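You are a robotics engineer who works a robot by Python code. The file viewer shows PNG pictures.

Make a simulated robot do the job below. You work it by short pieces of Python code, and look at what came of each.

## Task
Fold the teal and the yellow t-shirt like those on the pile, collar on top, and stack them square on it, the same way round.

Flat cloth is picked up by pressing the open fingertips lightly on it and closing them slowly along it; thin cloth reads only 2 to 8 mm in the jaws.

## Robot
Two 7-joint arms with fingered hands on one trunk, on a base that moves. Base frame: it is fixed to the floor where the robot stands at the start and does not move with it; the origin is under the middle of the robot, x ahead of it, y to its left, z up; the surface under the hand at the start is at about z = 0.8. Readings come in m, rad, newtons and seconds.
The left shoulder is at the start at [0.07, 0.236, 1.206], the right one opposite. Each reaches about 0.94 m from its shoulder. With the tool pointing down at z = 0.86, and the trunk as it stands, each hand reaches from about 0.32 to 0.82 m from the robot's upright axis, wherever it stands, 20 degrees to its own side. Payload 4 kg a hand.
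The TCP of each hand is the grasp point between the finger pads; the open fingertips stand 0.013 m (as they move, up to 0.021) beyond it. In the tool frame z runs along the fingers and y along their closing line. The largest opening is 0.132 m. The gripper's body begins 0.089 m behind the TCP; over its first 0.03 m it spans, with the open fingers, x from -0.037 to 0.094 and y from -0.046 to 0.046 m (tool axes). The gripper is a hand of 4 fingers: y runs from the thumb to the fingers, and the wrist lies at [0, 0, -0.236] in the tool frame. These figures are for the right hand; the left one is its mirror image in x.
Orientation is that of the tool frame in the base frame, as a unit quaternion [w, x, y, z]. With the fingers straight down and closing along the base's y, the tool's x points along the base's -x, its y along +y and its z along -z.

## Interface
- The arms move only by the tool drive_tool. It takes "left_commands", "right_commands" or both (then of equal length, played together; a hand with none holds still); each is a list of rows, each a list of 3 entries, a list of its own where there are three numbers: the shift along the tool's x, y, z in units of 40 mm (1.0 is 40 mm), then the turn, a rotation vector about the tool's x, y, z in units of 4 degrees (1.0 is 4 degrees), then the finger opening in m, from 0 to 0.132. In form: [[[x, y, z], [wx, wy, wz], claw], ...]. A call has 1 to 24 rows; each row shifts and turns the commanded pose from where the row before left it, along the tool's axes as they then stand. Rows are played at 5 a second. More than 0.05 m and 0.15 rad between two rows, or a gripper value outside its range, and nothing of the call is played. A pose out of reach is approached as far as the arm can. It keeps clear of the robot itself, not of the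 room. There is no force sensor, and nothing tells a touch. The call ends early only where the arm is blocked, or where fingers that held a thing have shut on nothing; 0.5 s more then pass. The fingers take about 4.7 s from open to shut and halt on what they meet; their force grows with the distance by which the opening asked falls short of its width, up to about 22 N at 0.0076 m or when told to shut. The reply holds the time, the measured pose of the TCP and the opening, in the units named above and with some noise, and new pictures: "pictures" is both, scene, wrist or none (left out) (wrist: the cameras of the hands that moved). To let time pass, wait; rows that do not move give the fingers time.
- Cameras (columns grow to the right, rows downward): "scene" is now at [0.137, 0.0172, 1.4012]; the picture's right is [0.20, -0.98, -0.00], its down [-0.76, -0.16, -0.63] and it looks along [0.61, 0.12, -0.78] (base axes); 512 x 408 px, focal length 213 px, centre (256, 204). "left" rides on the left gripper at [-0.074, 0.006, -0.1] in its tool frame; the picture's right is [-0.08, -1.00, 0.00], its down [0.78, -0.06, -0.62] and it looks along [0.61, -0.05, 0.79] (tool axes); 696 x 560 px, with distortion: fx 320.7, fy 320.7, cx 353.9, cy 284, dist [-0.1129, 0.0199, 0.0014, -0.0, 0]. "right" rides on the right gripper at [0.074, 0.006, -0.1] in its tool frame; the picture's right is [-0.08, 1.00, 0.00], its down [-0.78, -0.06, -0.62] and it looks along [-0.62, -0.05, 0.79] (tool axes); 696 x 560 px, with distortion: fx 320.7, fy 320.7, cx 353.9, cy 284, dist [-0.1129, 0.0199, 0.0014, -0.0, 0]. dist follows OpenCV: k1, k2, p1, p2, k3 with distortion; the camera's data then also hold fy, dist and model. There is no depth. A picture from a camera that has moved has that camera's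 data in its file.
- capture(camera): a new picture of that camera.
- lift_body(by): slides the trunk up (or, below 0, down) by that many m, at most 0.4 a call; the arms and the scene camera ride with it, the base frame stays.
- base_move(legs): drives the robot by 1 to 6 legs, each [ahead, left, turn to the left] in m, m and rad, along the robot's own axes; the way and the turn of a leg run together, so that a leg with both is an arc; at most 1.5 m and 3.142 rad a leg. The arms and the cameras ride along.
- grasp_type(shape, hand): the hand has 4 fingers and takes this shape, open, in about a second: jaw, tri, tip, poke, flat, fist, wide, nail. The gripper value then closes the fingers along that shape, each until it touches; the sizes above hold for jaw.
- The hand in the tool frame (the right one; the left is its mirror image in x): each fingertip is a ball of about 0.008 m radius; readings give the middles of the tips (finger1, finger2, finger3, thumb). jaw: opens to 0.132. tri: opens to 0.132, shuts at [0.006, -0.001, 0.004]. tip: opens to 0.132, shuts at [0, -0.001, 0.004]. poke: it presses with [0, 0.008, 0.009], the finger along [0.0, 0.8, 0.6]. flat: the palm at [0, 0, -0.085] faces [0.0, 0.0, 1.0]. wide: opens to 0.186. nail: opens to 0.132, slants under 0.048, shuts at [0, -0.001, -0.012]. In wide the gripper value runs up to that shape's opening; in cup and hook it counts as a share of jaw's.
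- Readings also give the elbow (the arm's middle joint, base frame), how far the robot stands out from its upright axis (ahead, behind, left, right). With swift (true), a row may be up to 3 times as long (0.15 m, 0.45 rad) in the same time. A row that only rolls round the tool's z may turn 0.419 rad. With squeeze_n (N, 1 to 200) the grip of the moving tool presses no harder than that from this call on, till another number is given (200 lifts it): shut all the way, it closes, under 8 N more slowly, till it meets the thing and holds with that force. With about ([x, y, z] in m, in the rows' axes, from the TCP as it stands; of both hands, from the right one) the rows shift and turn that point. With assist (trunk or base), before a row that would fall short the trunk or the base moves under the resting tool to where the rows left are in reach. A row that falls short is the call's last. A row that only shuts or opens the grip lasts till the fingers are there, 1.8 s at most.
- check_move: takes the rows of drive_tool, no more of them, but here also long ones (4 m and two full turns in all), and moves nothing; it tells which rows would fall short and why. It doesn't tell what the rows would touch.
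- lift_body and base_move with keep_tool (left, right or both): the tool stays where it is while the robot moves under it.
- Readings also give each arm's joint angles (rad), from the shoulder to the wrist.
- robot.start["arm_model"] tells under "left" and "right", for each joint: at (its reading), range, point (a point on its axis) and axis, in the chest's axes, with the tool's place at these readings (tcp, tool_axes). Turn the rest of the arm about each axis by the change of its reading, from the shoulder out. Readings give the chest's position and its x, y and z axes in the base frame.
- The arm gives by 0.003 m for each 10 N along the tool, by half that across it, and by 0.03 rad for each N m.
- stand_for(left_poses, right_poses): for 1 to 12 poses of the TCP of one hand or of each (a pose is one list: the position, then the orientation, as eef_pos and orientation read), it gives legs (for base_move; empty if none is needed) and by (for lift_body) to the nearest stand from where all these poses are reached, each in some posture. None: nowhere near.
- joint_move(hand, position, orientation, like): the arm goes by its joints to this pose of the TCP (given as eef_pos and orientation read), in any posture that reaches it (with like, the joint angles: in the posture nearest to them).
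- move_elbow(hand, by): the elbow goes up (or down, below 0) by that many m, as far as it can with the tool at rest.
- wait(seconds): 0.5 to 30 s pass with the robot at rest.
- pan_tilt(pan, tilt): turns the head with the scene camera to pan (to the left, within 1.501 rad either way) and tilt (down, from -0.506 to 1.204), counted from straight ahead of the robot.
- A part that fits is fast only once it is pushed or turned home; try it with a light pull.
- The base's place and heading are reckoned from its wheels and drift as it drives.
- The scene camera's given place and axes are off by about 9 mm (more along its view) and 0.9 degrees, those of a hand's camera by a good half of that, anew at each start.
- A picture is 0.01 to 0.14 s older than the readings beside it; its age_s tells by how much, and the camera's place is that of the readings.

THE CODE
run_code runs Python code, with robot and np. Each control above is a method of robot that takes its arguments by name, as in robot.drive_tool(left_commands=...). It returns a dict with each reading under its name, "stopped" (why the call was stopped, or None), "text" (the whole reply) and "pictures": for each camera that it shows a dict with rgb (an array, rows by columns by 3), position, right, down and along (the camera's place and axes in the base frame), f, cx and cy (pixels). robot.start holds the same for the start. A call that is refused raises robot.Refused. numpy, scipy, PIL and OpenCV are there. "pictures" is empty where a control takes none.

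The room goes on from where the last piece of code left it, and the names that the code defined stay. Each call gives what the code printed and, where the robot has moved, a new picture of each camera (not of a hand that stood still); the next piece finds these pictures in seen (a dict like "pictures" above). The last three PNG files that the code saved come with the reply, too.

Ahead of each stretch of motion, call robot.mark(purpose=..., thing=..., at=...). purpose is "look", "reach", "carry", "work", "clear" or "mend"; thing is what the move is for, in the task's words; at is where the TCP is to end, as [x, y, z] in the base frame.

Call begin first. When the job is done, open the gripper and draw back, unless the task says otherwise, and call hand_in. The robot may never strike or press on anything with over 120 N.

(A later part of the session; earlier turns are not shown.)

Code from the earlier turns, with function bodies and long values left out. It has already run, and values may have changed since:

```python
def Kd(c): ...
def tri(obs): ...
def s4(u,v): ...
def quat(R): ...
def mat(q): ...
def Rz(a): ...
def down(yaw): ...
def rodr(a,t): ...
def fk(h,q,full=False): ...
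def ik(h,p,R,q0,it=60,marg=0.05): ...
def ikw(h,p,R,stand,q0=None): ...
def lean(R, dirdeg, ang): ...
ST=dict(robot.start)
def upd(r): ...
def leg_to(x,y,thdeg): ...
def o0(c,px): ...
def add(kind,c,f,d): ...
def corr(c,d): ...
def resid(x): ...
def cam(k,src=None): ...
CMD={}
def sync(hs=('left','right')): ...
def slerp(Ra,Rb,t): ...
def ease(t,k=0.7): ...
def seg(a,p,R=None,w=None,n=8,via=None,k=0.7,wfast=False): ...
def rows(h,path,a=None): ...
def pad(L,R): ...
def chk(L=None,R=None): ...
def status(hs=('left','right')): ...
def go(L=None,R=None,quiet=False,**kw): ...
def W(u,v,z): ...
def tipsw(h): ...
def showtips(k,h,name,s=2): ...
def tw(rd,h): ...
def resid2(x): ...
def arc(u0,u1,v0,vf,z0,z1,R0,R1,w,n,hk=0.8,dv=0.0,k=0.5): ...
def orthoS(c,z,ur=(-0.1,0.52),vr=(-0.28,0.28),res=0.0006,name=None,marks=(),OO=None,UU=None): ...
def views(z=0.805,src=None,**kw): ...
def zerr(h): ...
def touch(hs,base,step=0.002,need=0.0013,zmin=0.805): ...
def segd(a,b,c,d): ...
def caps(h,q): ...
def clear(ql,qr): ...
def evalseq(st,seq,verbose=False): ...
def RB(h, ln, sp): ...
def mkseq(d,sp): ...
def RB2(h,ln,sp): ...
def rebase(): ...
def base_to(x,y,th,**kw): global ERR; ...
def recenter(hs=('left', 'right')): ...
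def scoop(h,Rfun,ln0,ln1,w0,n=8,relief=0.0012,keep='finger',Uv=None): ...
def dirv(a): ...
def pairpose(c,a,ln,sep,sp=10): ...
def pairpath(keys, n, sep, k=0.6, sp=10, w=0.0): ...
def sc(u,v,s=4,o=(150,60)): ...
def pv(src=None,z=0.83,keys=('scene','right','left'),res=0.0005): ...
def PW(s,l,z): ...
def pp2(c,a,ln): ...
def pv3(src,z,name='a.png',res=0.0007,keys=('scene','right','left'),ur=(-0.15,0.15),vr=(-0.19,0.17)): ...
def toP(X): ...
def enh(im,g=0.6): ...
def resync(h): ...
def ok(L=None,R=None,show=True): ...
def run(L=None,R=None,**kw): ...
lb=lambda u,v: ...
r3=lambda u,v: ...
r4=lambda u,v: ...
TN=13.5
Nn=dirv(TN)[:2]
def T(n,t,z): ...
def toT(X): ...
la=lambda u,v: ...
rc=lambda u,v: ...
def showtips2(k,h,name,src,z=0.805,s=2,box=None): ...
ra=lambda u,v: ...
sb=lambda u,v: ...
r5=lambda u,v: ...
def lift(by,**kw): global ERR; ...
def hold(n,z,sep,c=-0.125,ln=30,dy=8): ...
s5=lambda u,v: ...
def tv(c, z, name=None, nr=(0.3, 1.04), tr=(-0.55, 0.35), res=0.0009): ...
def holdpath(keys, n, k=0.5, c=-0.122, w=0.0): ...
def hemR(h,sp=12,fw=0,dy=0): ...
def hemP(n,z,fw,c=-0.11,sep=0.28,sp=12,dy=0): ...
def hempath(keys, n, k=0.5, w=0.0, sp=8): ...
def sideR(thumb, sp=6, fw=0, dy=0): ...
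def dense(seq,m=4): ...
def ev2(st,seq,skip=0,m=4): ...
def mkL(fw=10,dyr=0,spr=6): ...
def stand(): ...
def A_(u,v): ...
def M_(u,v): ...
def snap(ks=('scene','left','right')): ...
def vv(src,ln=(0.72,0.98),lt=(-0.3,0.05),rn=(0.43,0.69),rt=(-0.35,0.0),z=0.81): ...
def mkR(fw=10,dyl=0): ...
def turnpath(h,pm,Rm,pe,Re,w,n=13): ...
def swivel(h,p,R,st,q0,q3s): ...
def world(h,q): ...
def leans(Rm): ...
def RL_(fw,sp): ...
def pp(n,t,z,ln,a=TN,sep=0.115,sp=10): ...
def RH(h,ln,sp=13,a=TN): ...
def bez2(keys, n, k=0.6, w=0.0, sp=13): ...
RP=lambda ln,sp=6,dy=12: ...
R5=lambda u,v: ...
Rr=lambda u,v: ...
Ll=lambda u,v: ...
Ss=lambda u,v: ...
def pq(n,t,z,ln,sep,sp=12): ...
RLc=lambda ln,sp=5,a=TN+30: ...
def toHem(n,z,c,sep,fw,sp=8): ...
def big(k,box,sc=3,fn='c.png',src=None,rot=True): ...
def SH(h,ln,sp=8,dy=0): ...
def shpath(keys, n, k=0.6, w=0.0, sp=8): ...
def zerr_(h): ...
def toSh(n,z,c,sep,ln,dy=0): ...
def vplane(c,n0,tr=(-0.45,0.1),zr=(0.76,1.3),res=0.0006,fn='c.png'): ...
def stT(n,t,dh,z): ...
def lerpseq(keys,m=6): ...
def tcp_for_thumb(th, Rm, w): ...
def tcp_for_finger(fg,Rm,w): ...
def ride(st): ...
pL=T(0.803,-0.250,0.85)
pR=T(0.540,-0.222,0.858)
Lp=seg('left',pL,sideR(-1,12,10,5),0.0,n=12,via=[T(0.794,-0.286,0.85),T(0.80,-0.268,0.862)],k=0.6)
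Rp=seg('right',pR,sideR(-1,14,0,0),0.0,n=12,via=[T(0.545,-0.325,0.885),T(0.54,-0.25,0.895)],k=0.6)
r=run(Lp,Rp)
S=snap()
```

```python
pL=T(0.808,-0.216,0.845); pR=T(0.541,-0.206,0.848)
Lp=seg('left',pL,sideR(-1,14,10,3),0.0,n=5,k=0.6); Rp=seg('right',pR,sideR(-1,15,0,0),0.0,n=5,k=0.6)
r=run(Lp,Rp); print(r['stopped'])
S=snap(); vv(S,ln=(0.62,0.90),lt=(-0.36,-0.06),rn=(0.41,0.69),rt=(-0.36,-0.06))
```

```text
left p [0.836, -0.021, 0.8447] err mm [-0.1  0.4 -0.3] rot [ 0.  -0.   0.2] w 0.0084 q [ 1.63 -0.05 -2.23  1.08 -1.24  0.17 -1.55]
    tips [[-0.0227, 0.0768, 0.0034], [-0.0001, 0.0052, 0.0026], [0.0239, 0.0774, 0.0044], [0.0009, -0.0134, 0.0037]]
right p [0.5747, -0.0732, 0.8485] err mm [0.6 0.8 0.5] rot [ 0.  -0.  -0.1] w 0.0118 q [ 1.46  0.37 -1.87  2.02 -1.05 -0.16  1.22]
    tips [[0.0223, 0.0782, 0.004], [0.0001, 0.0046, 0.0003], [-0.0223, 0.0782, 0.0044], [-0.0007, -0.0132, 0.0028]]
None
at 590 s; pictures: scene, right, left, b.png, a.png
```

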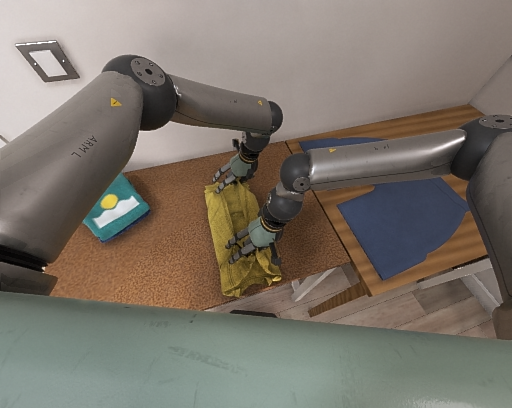

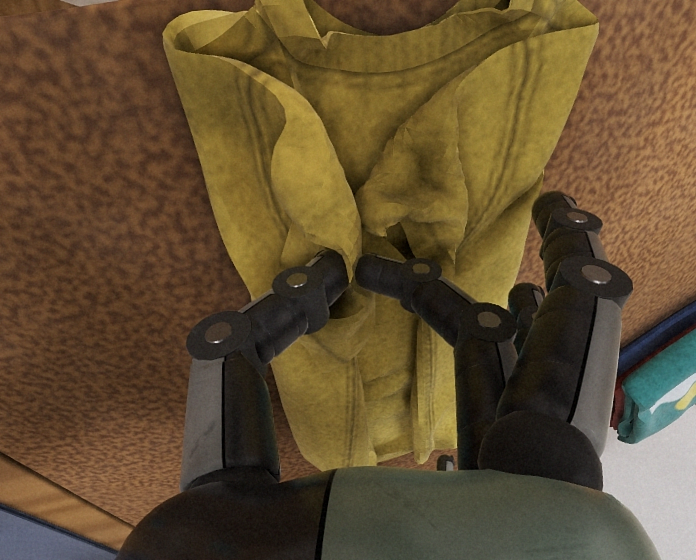

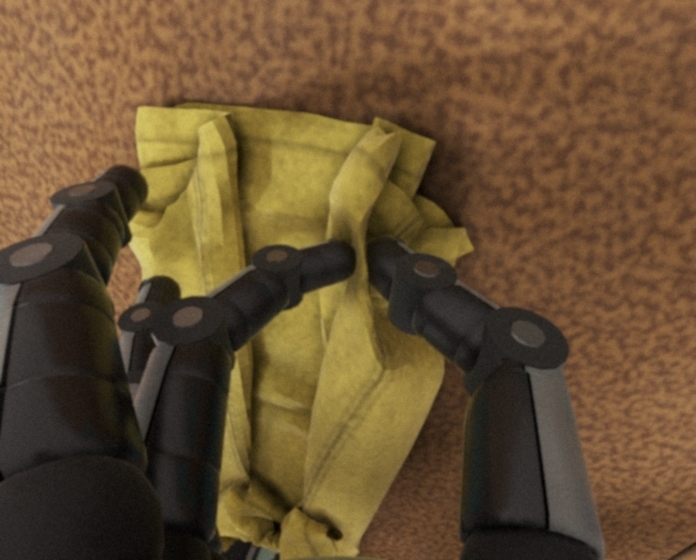

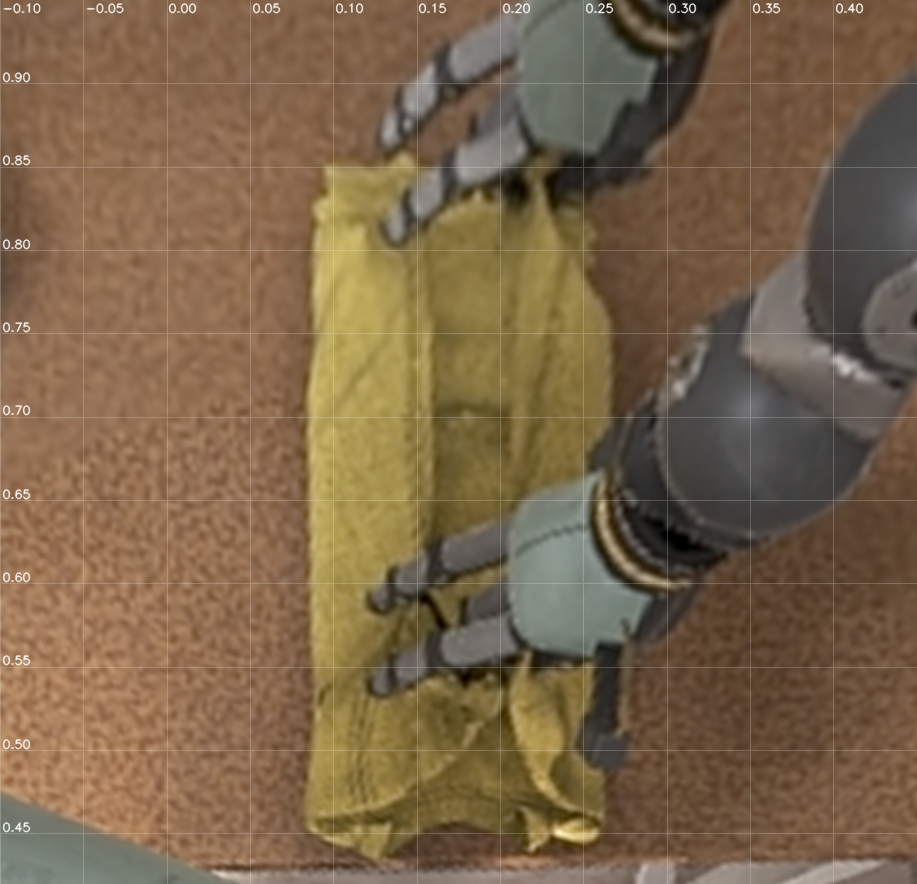

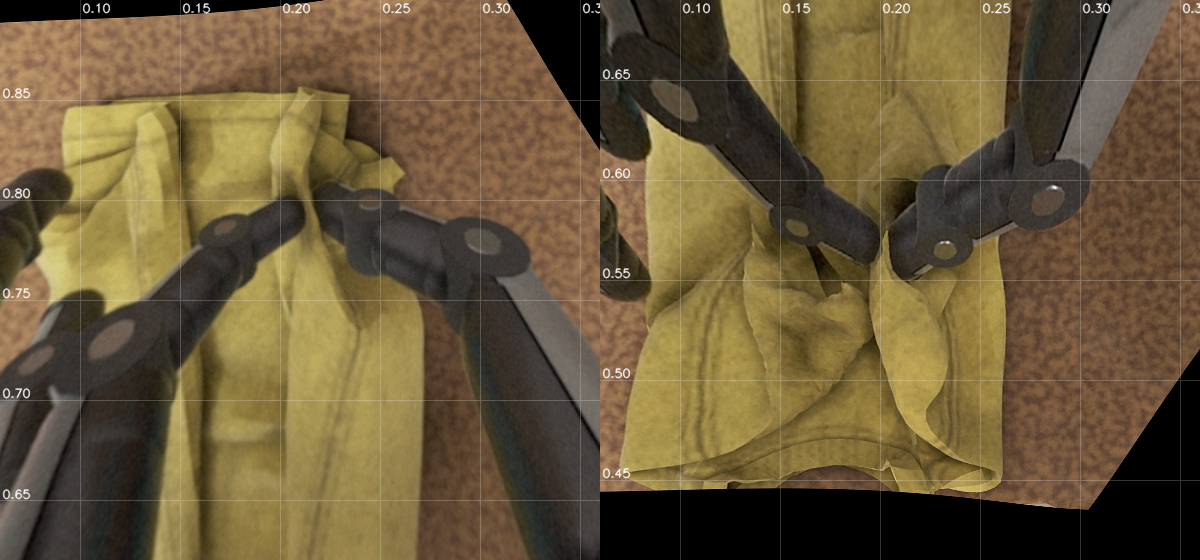

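```python
pl=T(0.808,-0.207,0.837); pr=T(0.541,-0.197,0.842)
L0=seg('left',pl,None,0.0,n=3,k=0.5); R0=seg('right',pr,None,0.0,n=3,k=0.5)
L1=seg(L0[-1],pl+T(0,0.016,0.002),None,0.036,n=5,k=0.0); R1=seg(R0[-1],pr+T(0,0.014,0.004),None,0.036,n=5,k=0.0)
L2=seg(L1[-1],pl+T(0,0.034,0.085),None,0.036,n=6,via=[pl+T(0,0.032,0.018)]); R2=seg(R1[-1],pr+T(0,0.03,0.085),None,0.036,n=6,via=[pr+T(0,0.03,0.022)])
robot.mark(purpose='clear',thing='yellow t-shirt right side',at=R2[-1][0].tolist())
r=run(L0+L1+L2,R0+R1+R2); print(r['stopped'])
S=snap(); vv(S,ln=(0.62,0.90),lt=(-0.33,-0.03),rn=(0.41,0.69),rt=(-0.33,-0.03))
```

```text
left p [0.8251, 0.0198, 0.922] err mm [-1.  -0.6  0. ] rot [ 0.  -0.   0.2] w 0.0357 q [ 1.82  0.12 -2.19  1.37 -1.3   0.19 -1.49]
    tips [[-0.0225, 0.1028, -0.0127], [0.0003, 0.0258, 0.0058], [0.0227, 0.1026, -0.0123], [0.0001, -0.0285, 0.0038]]
right p [0.5649, -0.0353, 0.9266] err mm [-0.1  0.8 -0.4] rot [ 0.  -0.  -0.1] w 0.0369 q [ 1.58  0.28 -1.74  2.1  -1.16 -0.04  1.43]
    tips [[0.023, 0.1028, -0.0118], [0.0001, 0.0263, 0.0054], [-0.0231, 0.1033, -0.0121], [0.0003, -0.028, 0.0028]]
None
at 594 s; pictures: scene, right, left, b.png, a.png
```

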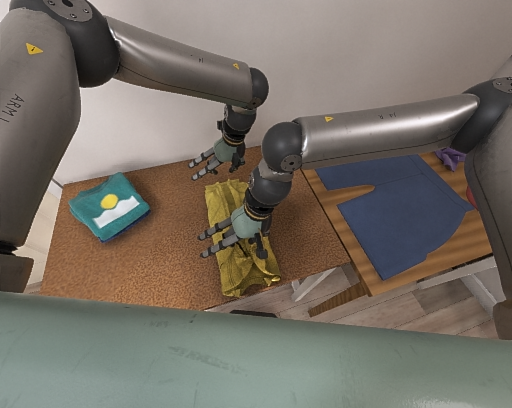

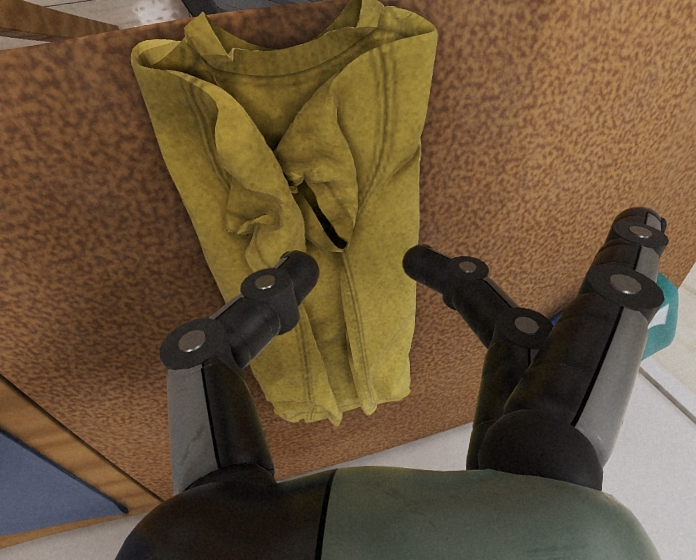

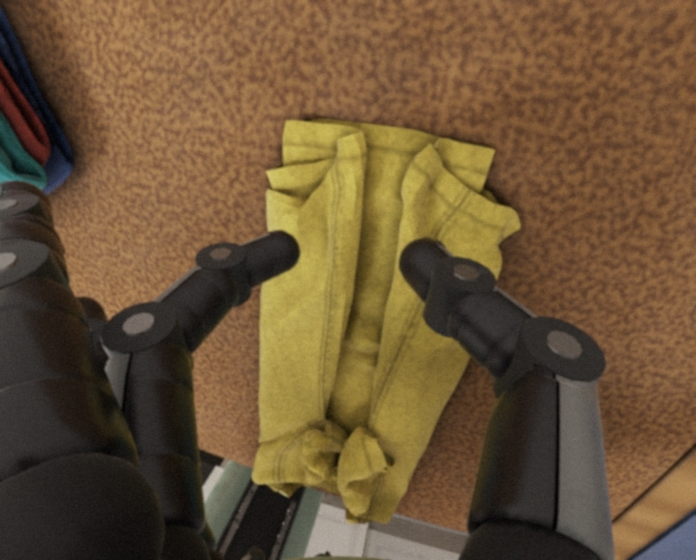

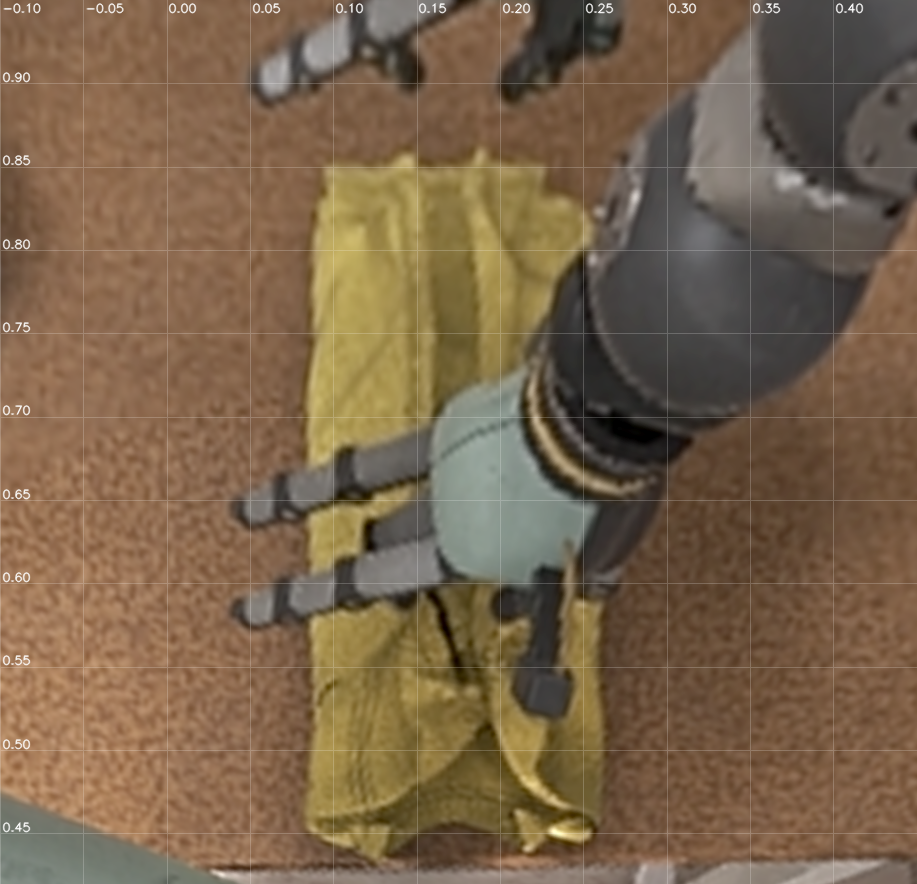

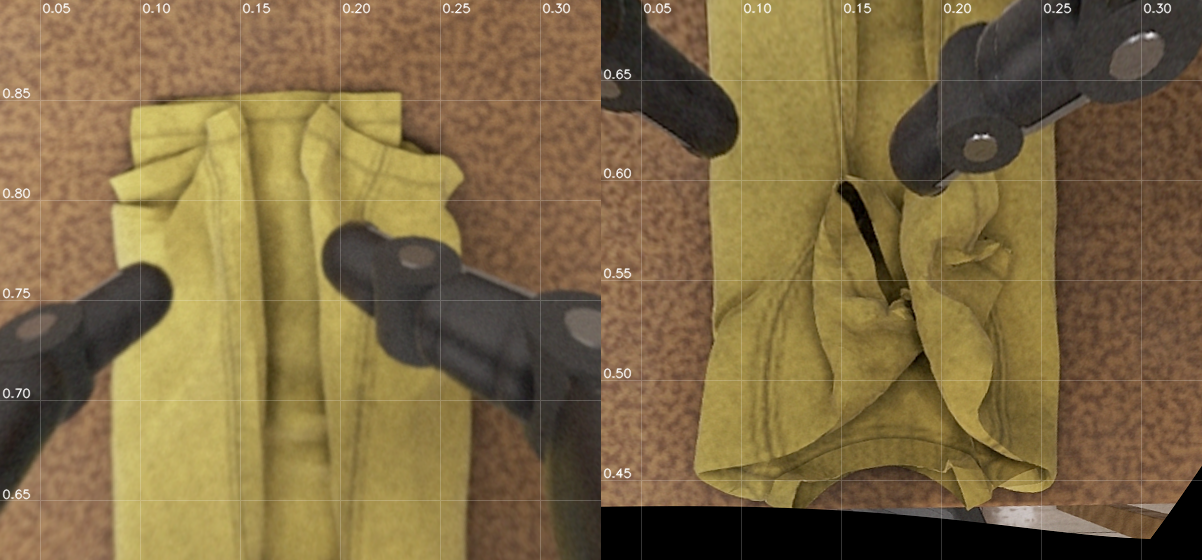

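```python
def pr2(n,t,z,ln,sep=0.108,sp=13):
    L_,R_=bez2([[n,t,z,ln,sep,0.003]]*2,1,sp=sp); L_=L_[0]; R_=R_[0]
    return ((L_[0]-2*0.003*np.r_[Nn,0],L_[1]),(R_[0]+2*0.003*np.r_[Nn,0],R_[1]))
for st in (stT(0.20,-0.15,0,1.276),stT(0.19,-0.13,-3,1.276),stT(0.20,-0.10,-6,1.276),stT(0.22,-0.15,0,1.276)):
    keys=[ride(st),pr2(0.825,-0.172,0.89,7),pr2(0.825,-0.172,0.817,7),pr2(0.66,-0.172,0.97,0),pr2(0.51,-0.172,0.85,-5),pr2(0.47,-0.172,0.9,-5),pr2(0.63,-0.172,0.82,10),pr2(0.65,-0.172,1.08,-20)]
    print(np.round(st,3),toT(keys[0][0][0]),toT(keys[0][1][0])); e=evalseq(st,lerpseq(keys)); print(e[1::2])
e=evalseq(stT(0.20,-0.15,0,1.276),lerpseq(keys,2),verbose=True)
```

```text
[ 0.229 -0.099 13.5    1.276] [ 0.794 -0.011  0.921] [ 0.543 -0.101  0.926]
[(0, 0, 76), (0, 0, 62), (0, 0, 63), (0, 0, 63), (0, 0, 63), (0, 0, 63), (0, 0, 63), (0, 0, 63), (0, 0, 63), (0, 0, 63), (0, 0, 63), (0, 0, 63), (0, 0, 63), (0, 6, 61), (10, 22, 50), (0, 0, 63), (0, 0, 63), (0, 0, 63), (0, 0, 63), (0, 0, 63), (0, 0, 63)]
[ 0.215 -0.082 10.5    1.276] [ 0.791 -0.022  0.921] [ 0.535 -0.099  0.926]
[(0, 0, 74), (0, 0, 60), (0, 0, 63), (0, 0, 63), (0, 0, 63), (0, 0, 63), (0, 0, 63), (0, 0, 63), (0, 0, 63), (0, 0, 63), (0, 0, 63), (0, 0, 63), (0, 0, 63), (0, 0, 63), (3, 13, 58), (0, 0, 63), (0, 0, 63), (0, 0, 63), (0, 0, 63), (0, 0, 63), (0, 0, 63)]
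[ 0.218 -0.051  7.5    1.276] [ 0.805 -0.024  0.921] [ 0.546 -0.087  0.926]
[(0, 0, 73), (0, 0, 57), (0, 0, 63), (0, 0, 63), (0, 0, 63), (0, 0, 63), (0, 0, 63), (0, 0, 63), (0, 0, 63), (0, 0, 63), (0, 0, 63), (0, 0, 63), (0, 0, 63), (0, 1, 63), (1, 18, 61), (0, 0, 63), (0, 0, 63), (0, 0, 63), (0, 0, 63), (0, 0, 63), (0, 0, 63)]
[ 0.249 -0.094 13.5    1.276] [ 0.814 -0.011  0.921] [ 0.563 -0.101  0.926]
[(0, 0, 77), (0, 0, 62), (0, 0, 63), (0, 0, 63), (0, 0, 63), (0, 0, 63), (0, 0, 63), (0, 0, 63), (0, 0, 63), (0, 0, 63), (0, 0, 63), (0, 0, 63), (0, 1, 63), (6, 18, 54), (21, 34, 37), (0, 0, 63), (0, 0, 63), (0, 0, 63), (0, 0, 63), (0, 0, 63), (0, 0, 63)]
[ 1.67  0.02 -2.1   0.91 -1.32  0.44 -1.24] [ 1.64  0.36 -1.89  1.64 -1.07  0.22  0.34] (0, 0, 71)
[ 1.53  0.11 -1.82  0.86 -1.28  0.38 -0.77] [ 1.66  0.17 -2.16  1.01 -0.99  0.61 -0.6 ] (0, 0, 63)
[ 1.47  0.08 -1.85  0.79 -1.23  0.38 -0.8 ] [ 1.59  0.15 -2.19  0.95 -0.95  0.6  -0.61] (0, 0, 63)
[ 1.41  0.03 -1.9   0.69 -1.17  0.4  -0.83] [ 1.52  0.11 -2.22  0.86 -0.9   0.6  -0.63] (0, 0, 63)
[ 1.46  0.38 -1.64  1.46 -1.28  0.07 -0.48] [ 1.68  0.42 -2.02  1.55 -0.99  0.27 -0.41] (0, 0, 63)
[ 1.53  0.5  -1.52  1.93 -1.39  0.02 -0.14] [ 1.83  0.59 -1.92  2.   -1.08  0.15 -0.15] (0, 0, 63)
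[ 1.41  0.53 -1.6   2.18 -1.33 -0.23  0.03] [ 1.71  0.61 -1.98  2.23 -1.01 -0.14 -0.03] (0, 0, 63)
[ 1.26  0.49 -1.74  2.31 -1.3  -0.54  0.15] [ 1.55  0.56 -2.09  2.36 -0.96 -0.49  0.05] (0, 0, 63)
[ 1.31  0.45 -1.72  2.41 -1.37 -0.51  0.31] [ 1.6   0.54 -2.07  2.46 -1.02 -0.48  0.18] (0, 0, 63)
[ 1.37  0.39 -1.7   2.46 -1.42 -0.44  0.45] [ 1.28  0.59 -1.64  2.46 -1.42 -0.43  0.23] (10, 22, 50)
[ 1.3   0.53 -1.66  2.15 -1.27 -0.27 -0.02] [ 1.23  0.67 -1.59  2.17 -1.3  -0.28 -0.14] (0, 0, 63)
[ 1.28  0.45 -1.66  1.7  -1.23 -0.05 -0.34] [ 1.22  0.56 -1.59  1.71 -1.28 -0.06 -0.44] (0, 0, 63)
[ 1.49  0.53 -1.53  2.07 -1.37 -0.14 -0.06] [ 1.42  0.65 -1.47  2.09 -1.4  -0.15 -0.17] (0, 0, 63)
[ 1.83  0.53 -1.5   2.28 -1.42 -0.07  0.16] [ 1.8   0.67 -1.49  2.32 -1.41 -0.07  0.06] (0, 0, 63)
at 594 s; pictures: none, as the robot has not moved
```

```python
robot.mark(purpose='reach',thing='yellow t-shirt hem',at=T(0.825,-0.12,0.82).tolist())
p=T(0.187,-0.14,0); base_to(p[0],p[1],TN-1)
a,b=pr2(0.826,-0.171,0.885,7)
Lp=seg('left',a[0],a[1],0.065,n=18,k=0.5,via=[CMD['left'][0]*0.6+a[0]*0.4+[0,0,0.02]])
Rp=seg('right',b[0],b[1],0.065,n=18,k=0.5,via=[T(0.66,-0.27,0.94)])
print(evalseq(stand(),[(l[:2],r[:2]) for l,r in zip(Lp,Rp)]))
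r=run(Lp,Rp); print(r['stopped'])
S=snap(); vv(S,ln=(0.66,0.94),lt=(-0.32,-0.02),rn=(0.66,0.94),rt=(-0.32,-0.02))
```

```text
[0.2168, -0.0901, 0.219] [0.2222, -0.0904, 1.2769]
[(0, 0, 94), (0, 0, 98), (0, 0, 103), (0, 0, 108), (0, 0, 112), (0, 0, 117), (0, 0, 120), (0, 0, 123), (0, 0, 125), (0, 0, 122), (0, 0, 115), (0, 0, 107), (0, 0, 98), (0, 0, 90), (0, 0, 82), (0, 0, 74), (0, 0, 68), (0, 0, 63)]
left p [0.8264, 0.078, 0.8871] err mm [-1.2 -0.4 -0.4] rot [-0.   0.  -0.2] w 0.0642 q [ 1.56  0.12 -1.9   0.9  -1.2   0.43 -0.7 ]
    tips [[-0.0225, 0.1028, -0.0127], [0.0, 0.0399, 0.0042], [0.0227, 0.1026, -0.0123], [0.0006, -0.041, 0.0026]]
right p [0.8584, -0.0247, 0.8823] err mm [-0.2  0.6 -0.2] rot [-0.3  0.1 -0.1] w 0.0638 q [ 1.64  0.14 -2.15  0.95 -1.02  0.62 -0.65]
    tips [[0.023, 0.1028, -0.0118], [0.0007, 0.0408, 0.0056], [-0.0231, 0.1033, -0.0121], [0.0, -0.0416, 0.0041]]
None
at 601 s; pictures: scene, right, left, b.png, a.png
```

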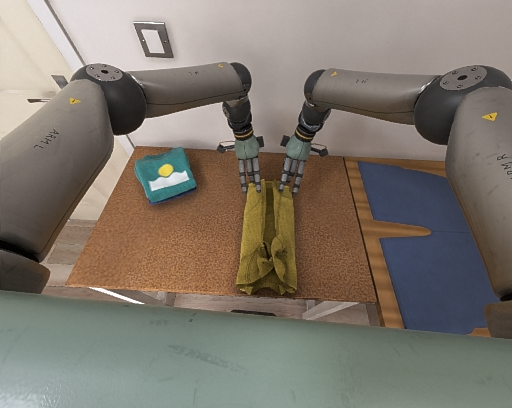

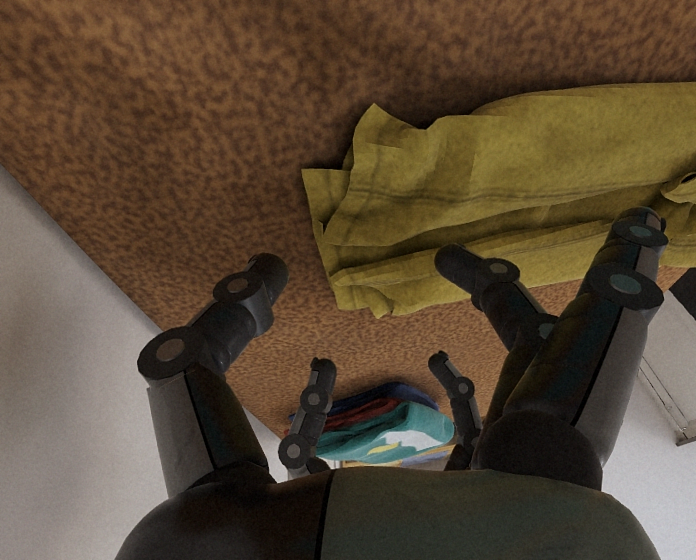

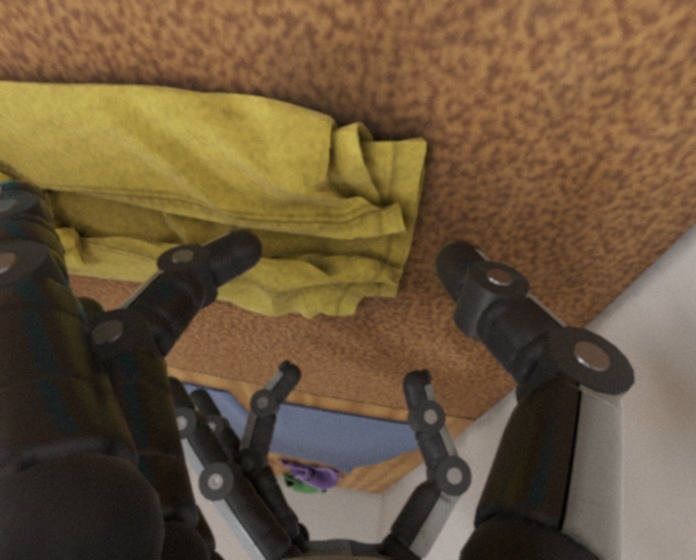

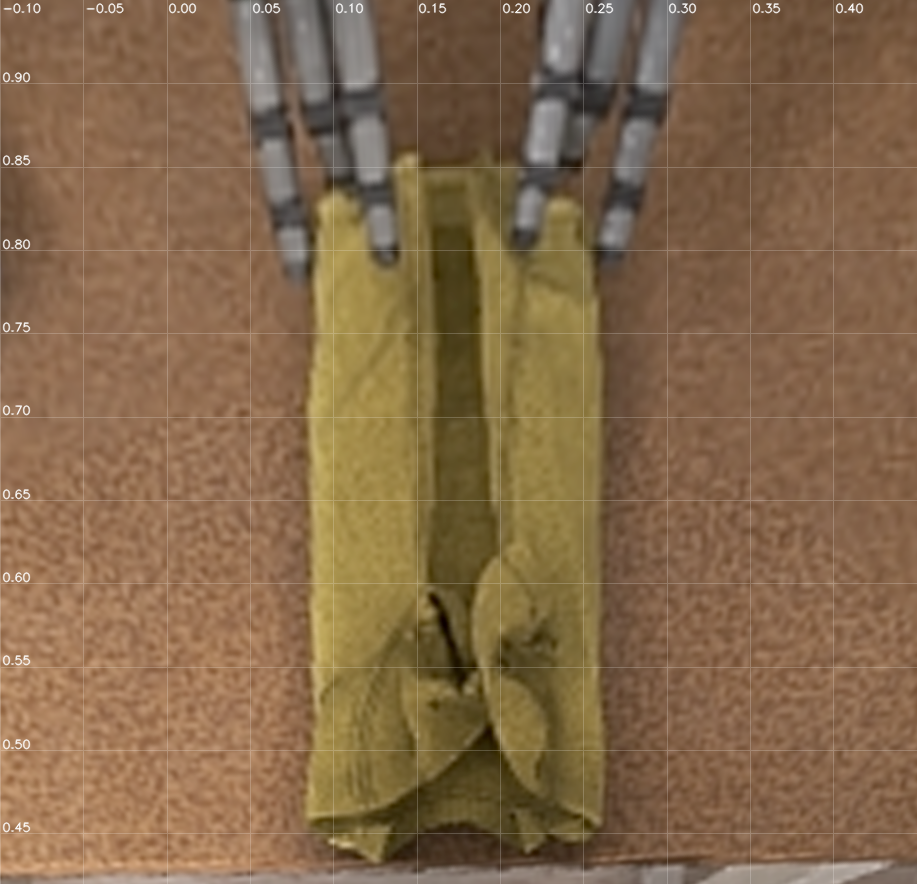

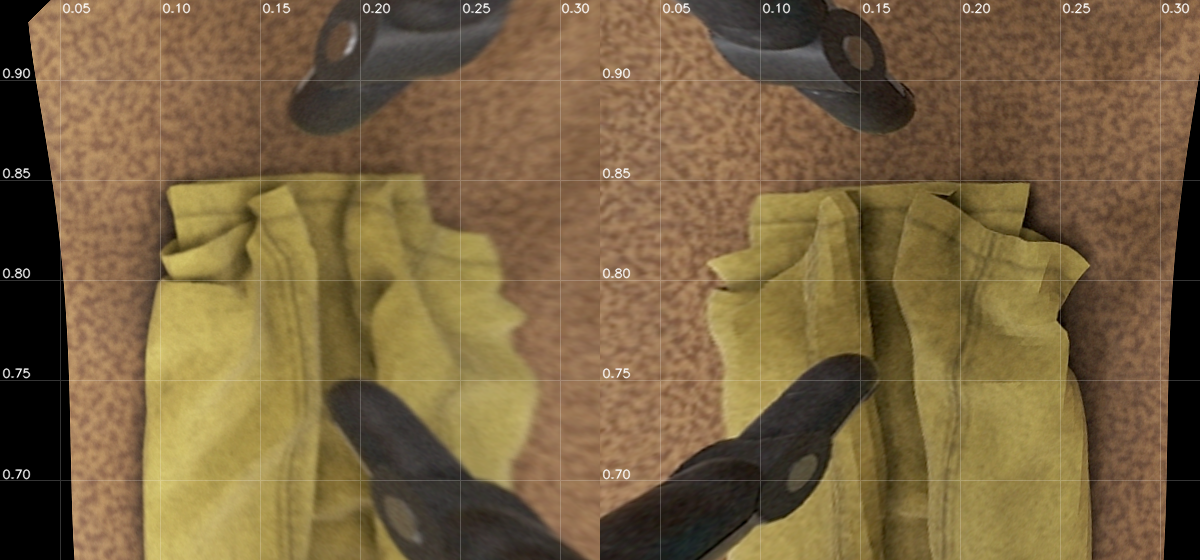

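```python
recenter()
pL=T(0.822,-0.119,0.828); pR=T(0.822,-0.224,0.822)
Lp=seg('left',pL,RH('left',7),0.065,n=6); Rp=seg('right',pR,RH('right',7),0.065,n=6)
run(Lp,Rp)
touch(('left','right'),{'left':0,'right':0},step=0.002,need=0.003)
print(np.round([toT(x) for x in tw(ST,'left')],3),np.round([toT(x) for x in tw(ST,'right')],3))
```

```text
left p [0.8274, 0.0761, 0.8273] err mm [ 0.3 -0.1 -0.7] rot [-0.1  0.2 -0.2] w 0.0642 q [ 1.46  0.06 -1.96  0.76 -1.13  0.44 -0.75]
    tips [[-0.0225, 0.1028, -0.0127], [0.0, 0.0399, 0.0042], [0.0227, 0.1026, -0.0123], [0.0006, -0.041, 0.0026]]
right p [0.8514, -0.0262, 0.8216] err mm [-0.2 -0.3 -0.4] rot [-0.2  0.2 -0.1] w 0.0638 q [ 1.53  0.11 -2.18  0.88 -0.95  0.58 -0.66]
    tips [[0.023, 0.1028, -0.0118], [0.0007, 0.0408, 0.0056], [-0.0231, 0.1033, -0.0121], [-0.0006, -0.0418, 0.003]]
{'left': (np.float64(0.826), np.float64(-0.6)), 'right': (np.float64(0.82), np.float64(-0.2))}
{'left': (np.float64(0.824), np.float64(0.2)), 'right': (np.float64(0.818), np.float64(-0.5))}
{'left': (np.float64(0.822), np.float64(1.3)), 'right': (np.float64(0.816), np.float64(1.3))}
{'left': (np.float64(0.82), np.float64(3.3)), 'right': (np.float64(0.814), np.float64(3.2))}
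[[ 0.721 -0.094  0.842]
 [ 0.783 -0.12   0.824]
 [ 0.723 -0.138  0.852]
 [ 0.864 -0.12   0.815]] [[ 0.721 -0.249  0.836]
 [ 0.781 -0.224  0.816]
 [ 0.722 -0.204  0.846]
 [ 0.862 -0.224  0.809]]
at 605 s; pictures: scene, right, left
```

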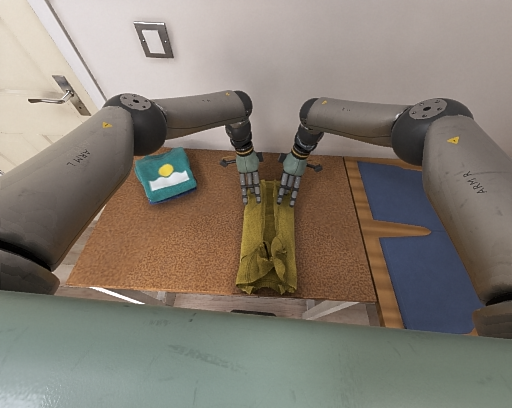

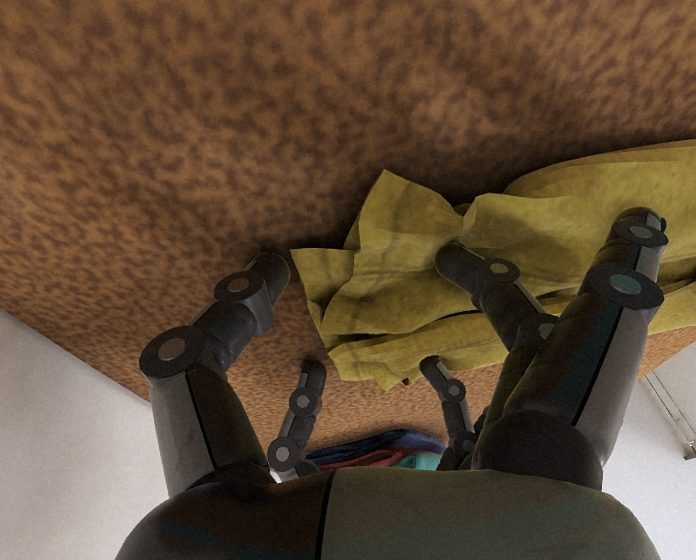

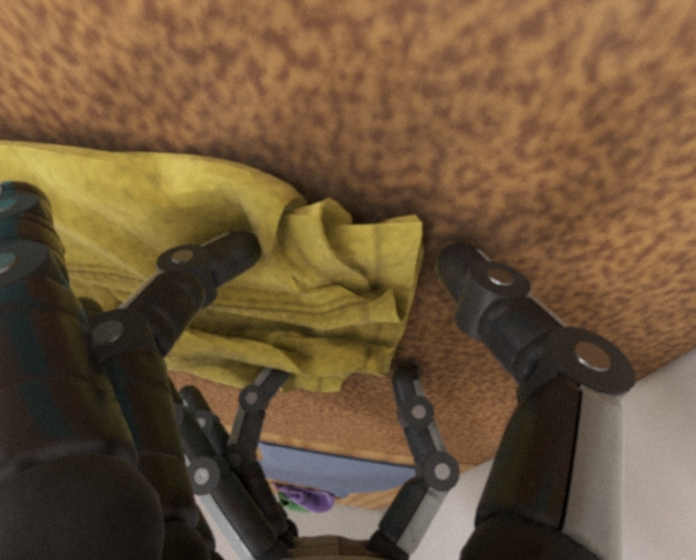

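```python
Lp=scoop('left',lambda l:RH('left',l),7,12,0.065,n=12,relief=0.0008,Uv=-np.r_[Nn,0]); Lp+=[Lp[-1]]*3
Rp=scoop('right',lambda l:RH('right',l),7,12,0.065,n=12,relief=0.0008,Uv=-np.r_[Nn,0]); Rp+=[Rp[-1]]*3
r=run(Lp,Rp); print(r['stopped'],toT(CMD['left'][0]),toT(CMD['right'][0]))
```

```text
left p [0.8042, 0.0708, 0.8196] err mm [2.  0.6 2.1] rot [ 0.3 -0.4  0. ] w 0.0144 q [ 1.44  0.04 -1.97  0.75 -1.17  0.49 -0.75]
    tips [[-0.0225, 0.0805, 0.0025], [-0.0005, 0.0059, 0.0008], [0.0229, 0.0848, 0.001], [-0.0001, -0.0129, 0.0007]]
right p [0.8284, -0.0315, 0.814] err mm [1.7 0.4 2.5] rot [ 0.2 -0.3 -0.2] w 0.0103 q [ 1.52  0.1  -2.18  0.87 -0.98  0.64 -0.67]
    tips [[0.0233, 0.0769, 0.003], [0.0006, 0.0052, 0.0011], [-0.023, 0.0783, 0.0042], [-0.0007, -0.0124, 0.0017]]
None [ 0.796 -0.119  0.818] [ 0.796 -0.224  0.812]
at 608 s; pictures: scene, right, left
```

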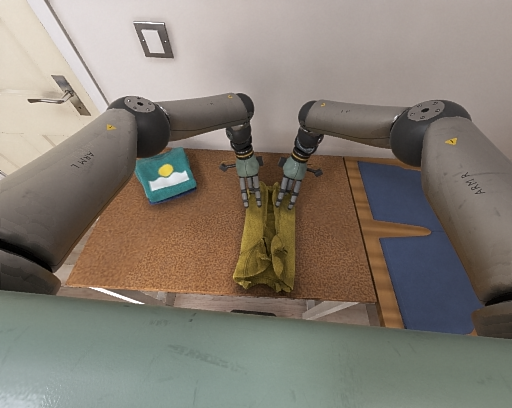

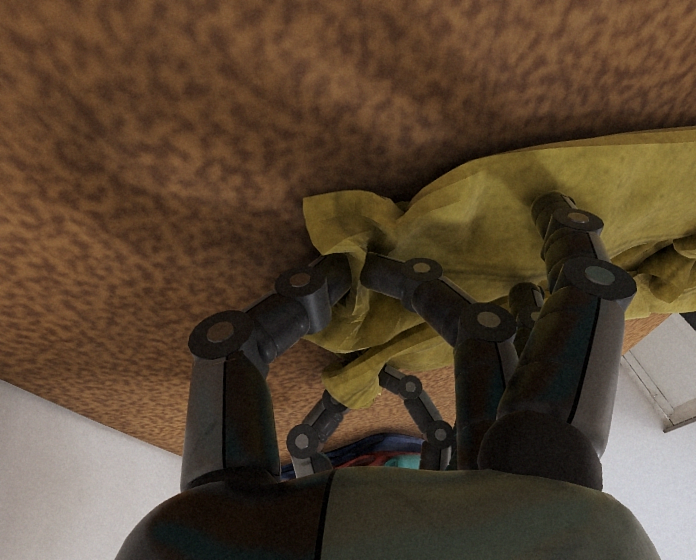

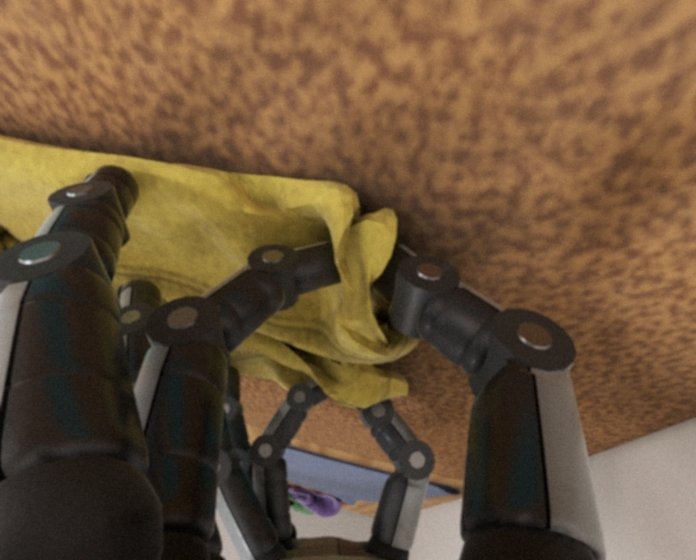

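```python
robot.mark(purpose='work',thing='yellow t-shirt hem',at=T(0.525,-0.119,0.85).tolist())
Lp=seg('left',T(0.775,-0.119,0.895),RH('left',6),0.0,n=6,via=[T(0.795,-0.119,0.86)]); Rp=seg('right',T(0.777,-0.224,0.889),RH('right',6),0.0,n=6,via=[T(0.796,-0.224,0.855)])
r=run(Lp,Rp); print(r['stopped'])
S=snap(); vv(S,ln=(0.66,0.94),lt=(-0.32,-0.02),rn=(0.66,0.94),rt=(-0.32,-0.02))
```

```text
left p [0.7814, 0.0651, 0.8947] err mm [ 0.  -0.1 -0.3] rot [-0.2  0.1 -0. ] w 0.0084 q [ 1.55  0.28 -1.78  1.25 -1.21  0.26 -0.54]
    tips [[-0.0229, 0.0768, 0.0037], [-0.0001, 0.007, 0.0028], [0.0229, 0.0848, 0.001], [0.0003, -0.0129, 0.0023]]
right p [0.8077, -0.0365, 0.8892] err mm [-0.1 -0.1  0.2] rot [ 0.1  0.4 -0.2] w 0.0084 q [ 1.68  0.31 -2.06  1.31 -1.    0.42 -0.51]
    tips [[0.0235, 0.078, 0.0038], [0.0002, 0.0041, 0.002], [-0.0225, 0.0765, 0.004], [0.0, -0.012, 0.0029]]
None
at 610 s; pictures: scene, right, left, b.png, a.png
```

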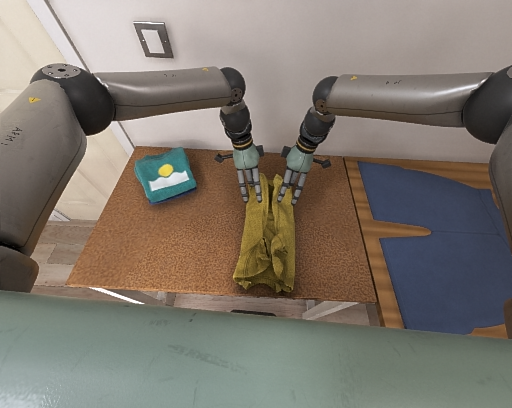

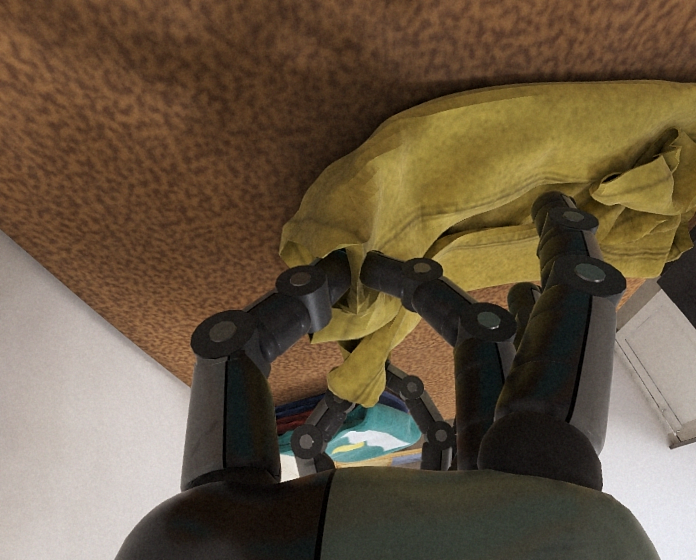

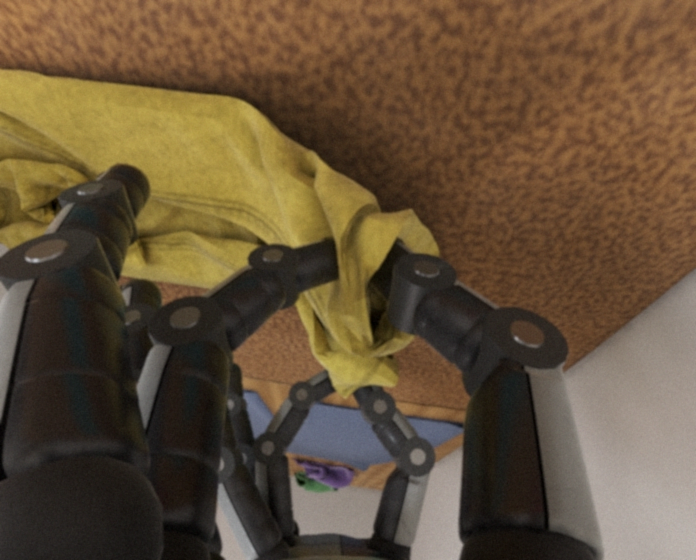

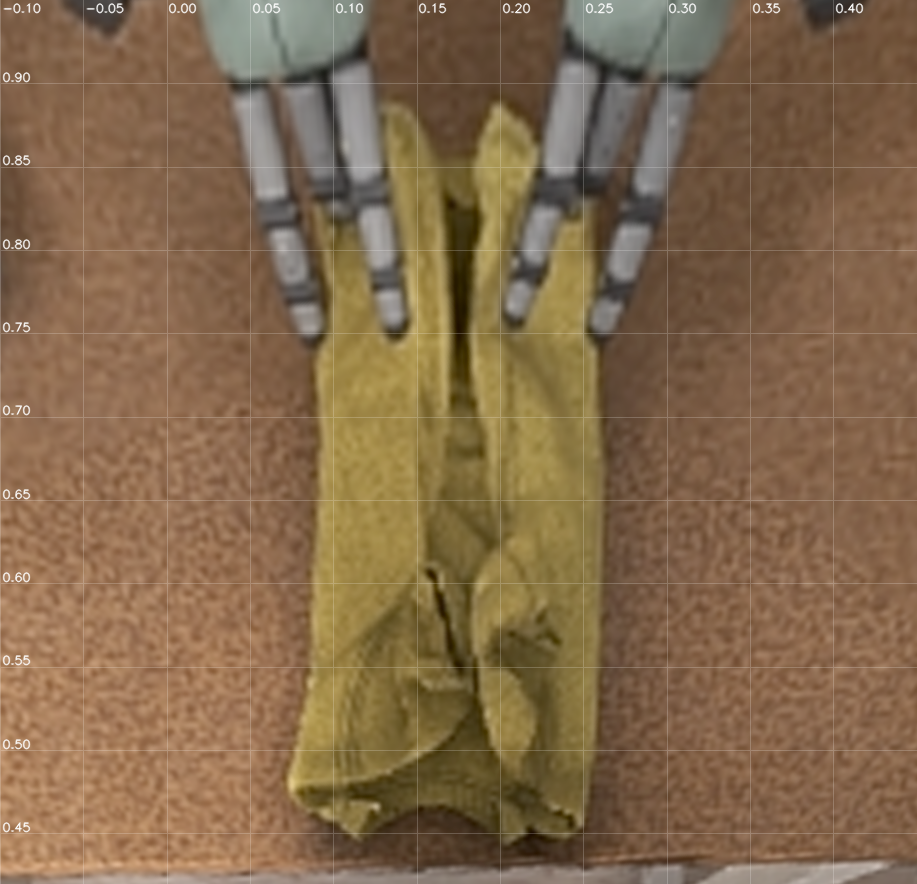

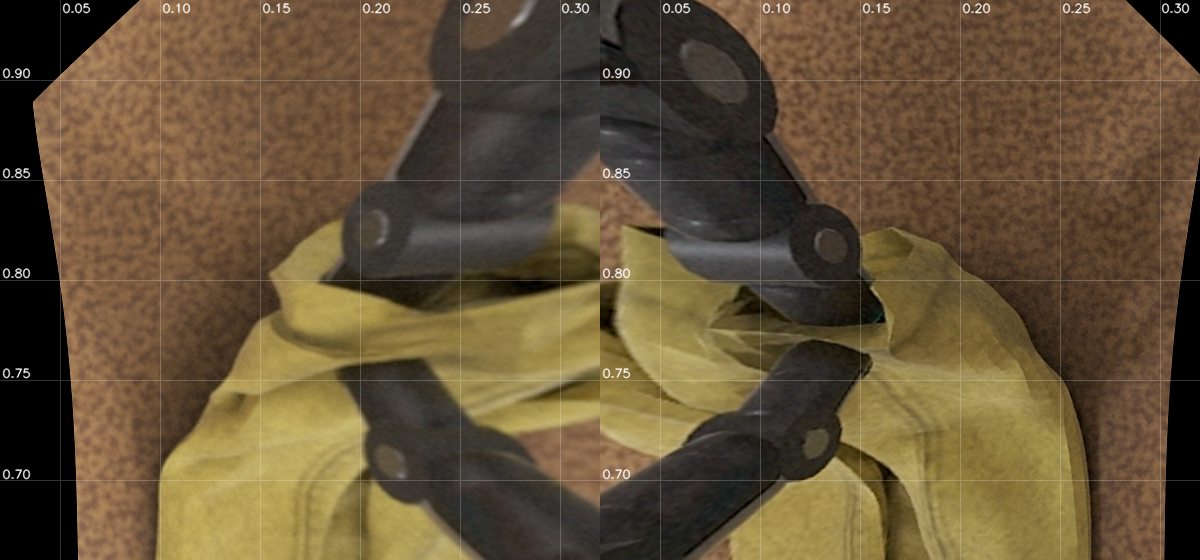

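```python
Lp,Rp=bez2([[0.776,-0.1715,0.892,6,0.105,0],[0.735,-0.170,0.945,3,0.107,0],[0.64,-0.167,0.935,0,0.108,0]],9,k=0.5)
r=run(Lp,Rp); print(r['stopped'])
S=snap(); vv(S,ln=(0.56,0.84),lt=(-0.32,-0.02),rn=(0.56,0.84),rt=(-0.32,-0.02))
```

```text
left p [0.648, 0.0394, 0.9373] err mm [-0.7 -0.1 -0.2] rot [-0.2  0.1  0.1] w 0.0084 q [ 1.58  0.52 -1.68  2.   -1.24 -0.02 -0.09]
    tips [[-0.0229, 0.0768, 0.0037], [-0.0001, 0.007, 0.0028], [0.0229, 0.0848, 0.001], [0.0003, -0.0129, 0.0023]]
right p [0.6733, -0.0658, 0.9328] err mm [-0.6 -0.3  0.3] rot [ 0.2  0.  -0.1] w 0.0084 q [ 1.78  0.58 -1.96  2.04 -1.02  0.07 -0.14]
    tips [[0.0235, 0.078, 0.0038], [0.0002, 0.0041, 0.002], [-0.0225, 0.0765, 0.004], [0.0, -0.012, 0.0029]]
None
at 613 s; pictures: scene, right, left, b.png, a.png
```

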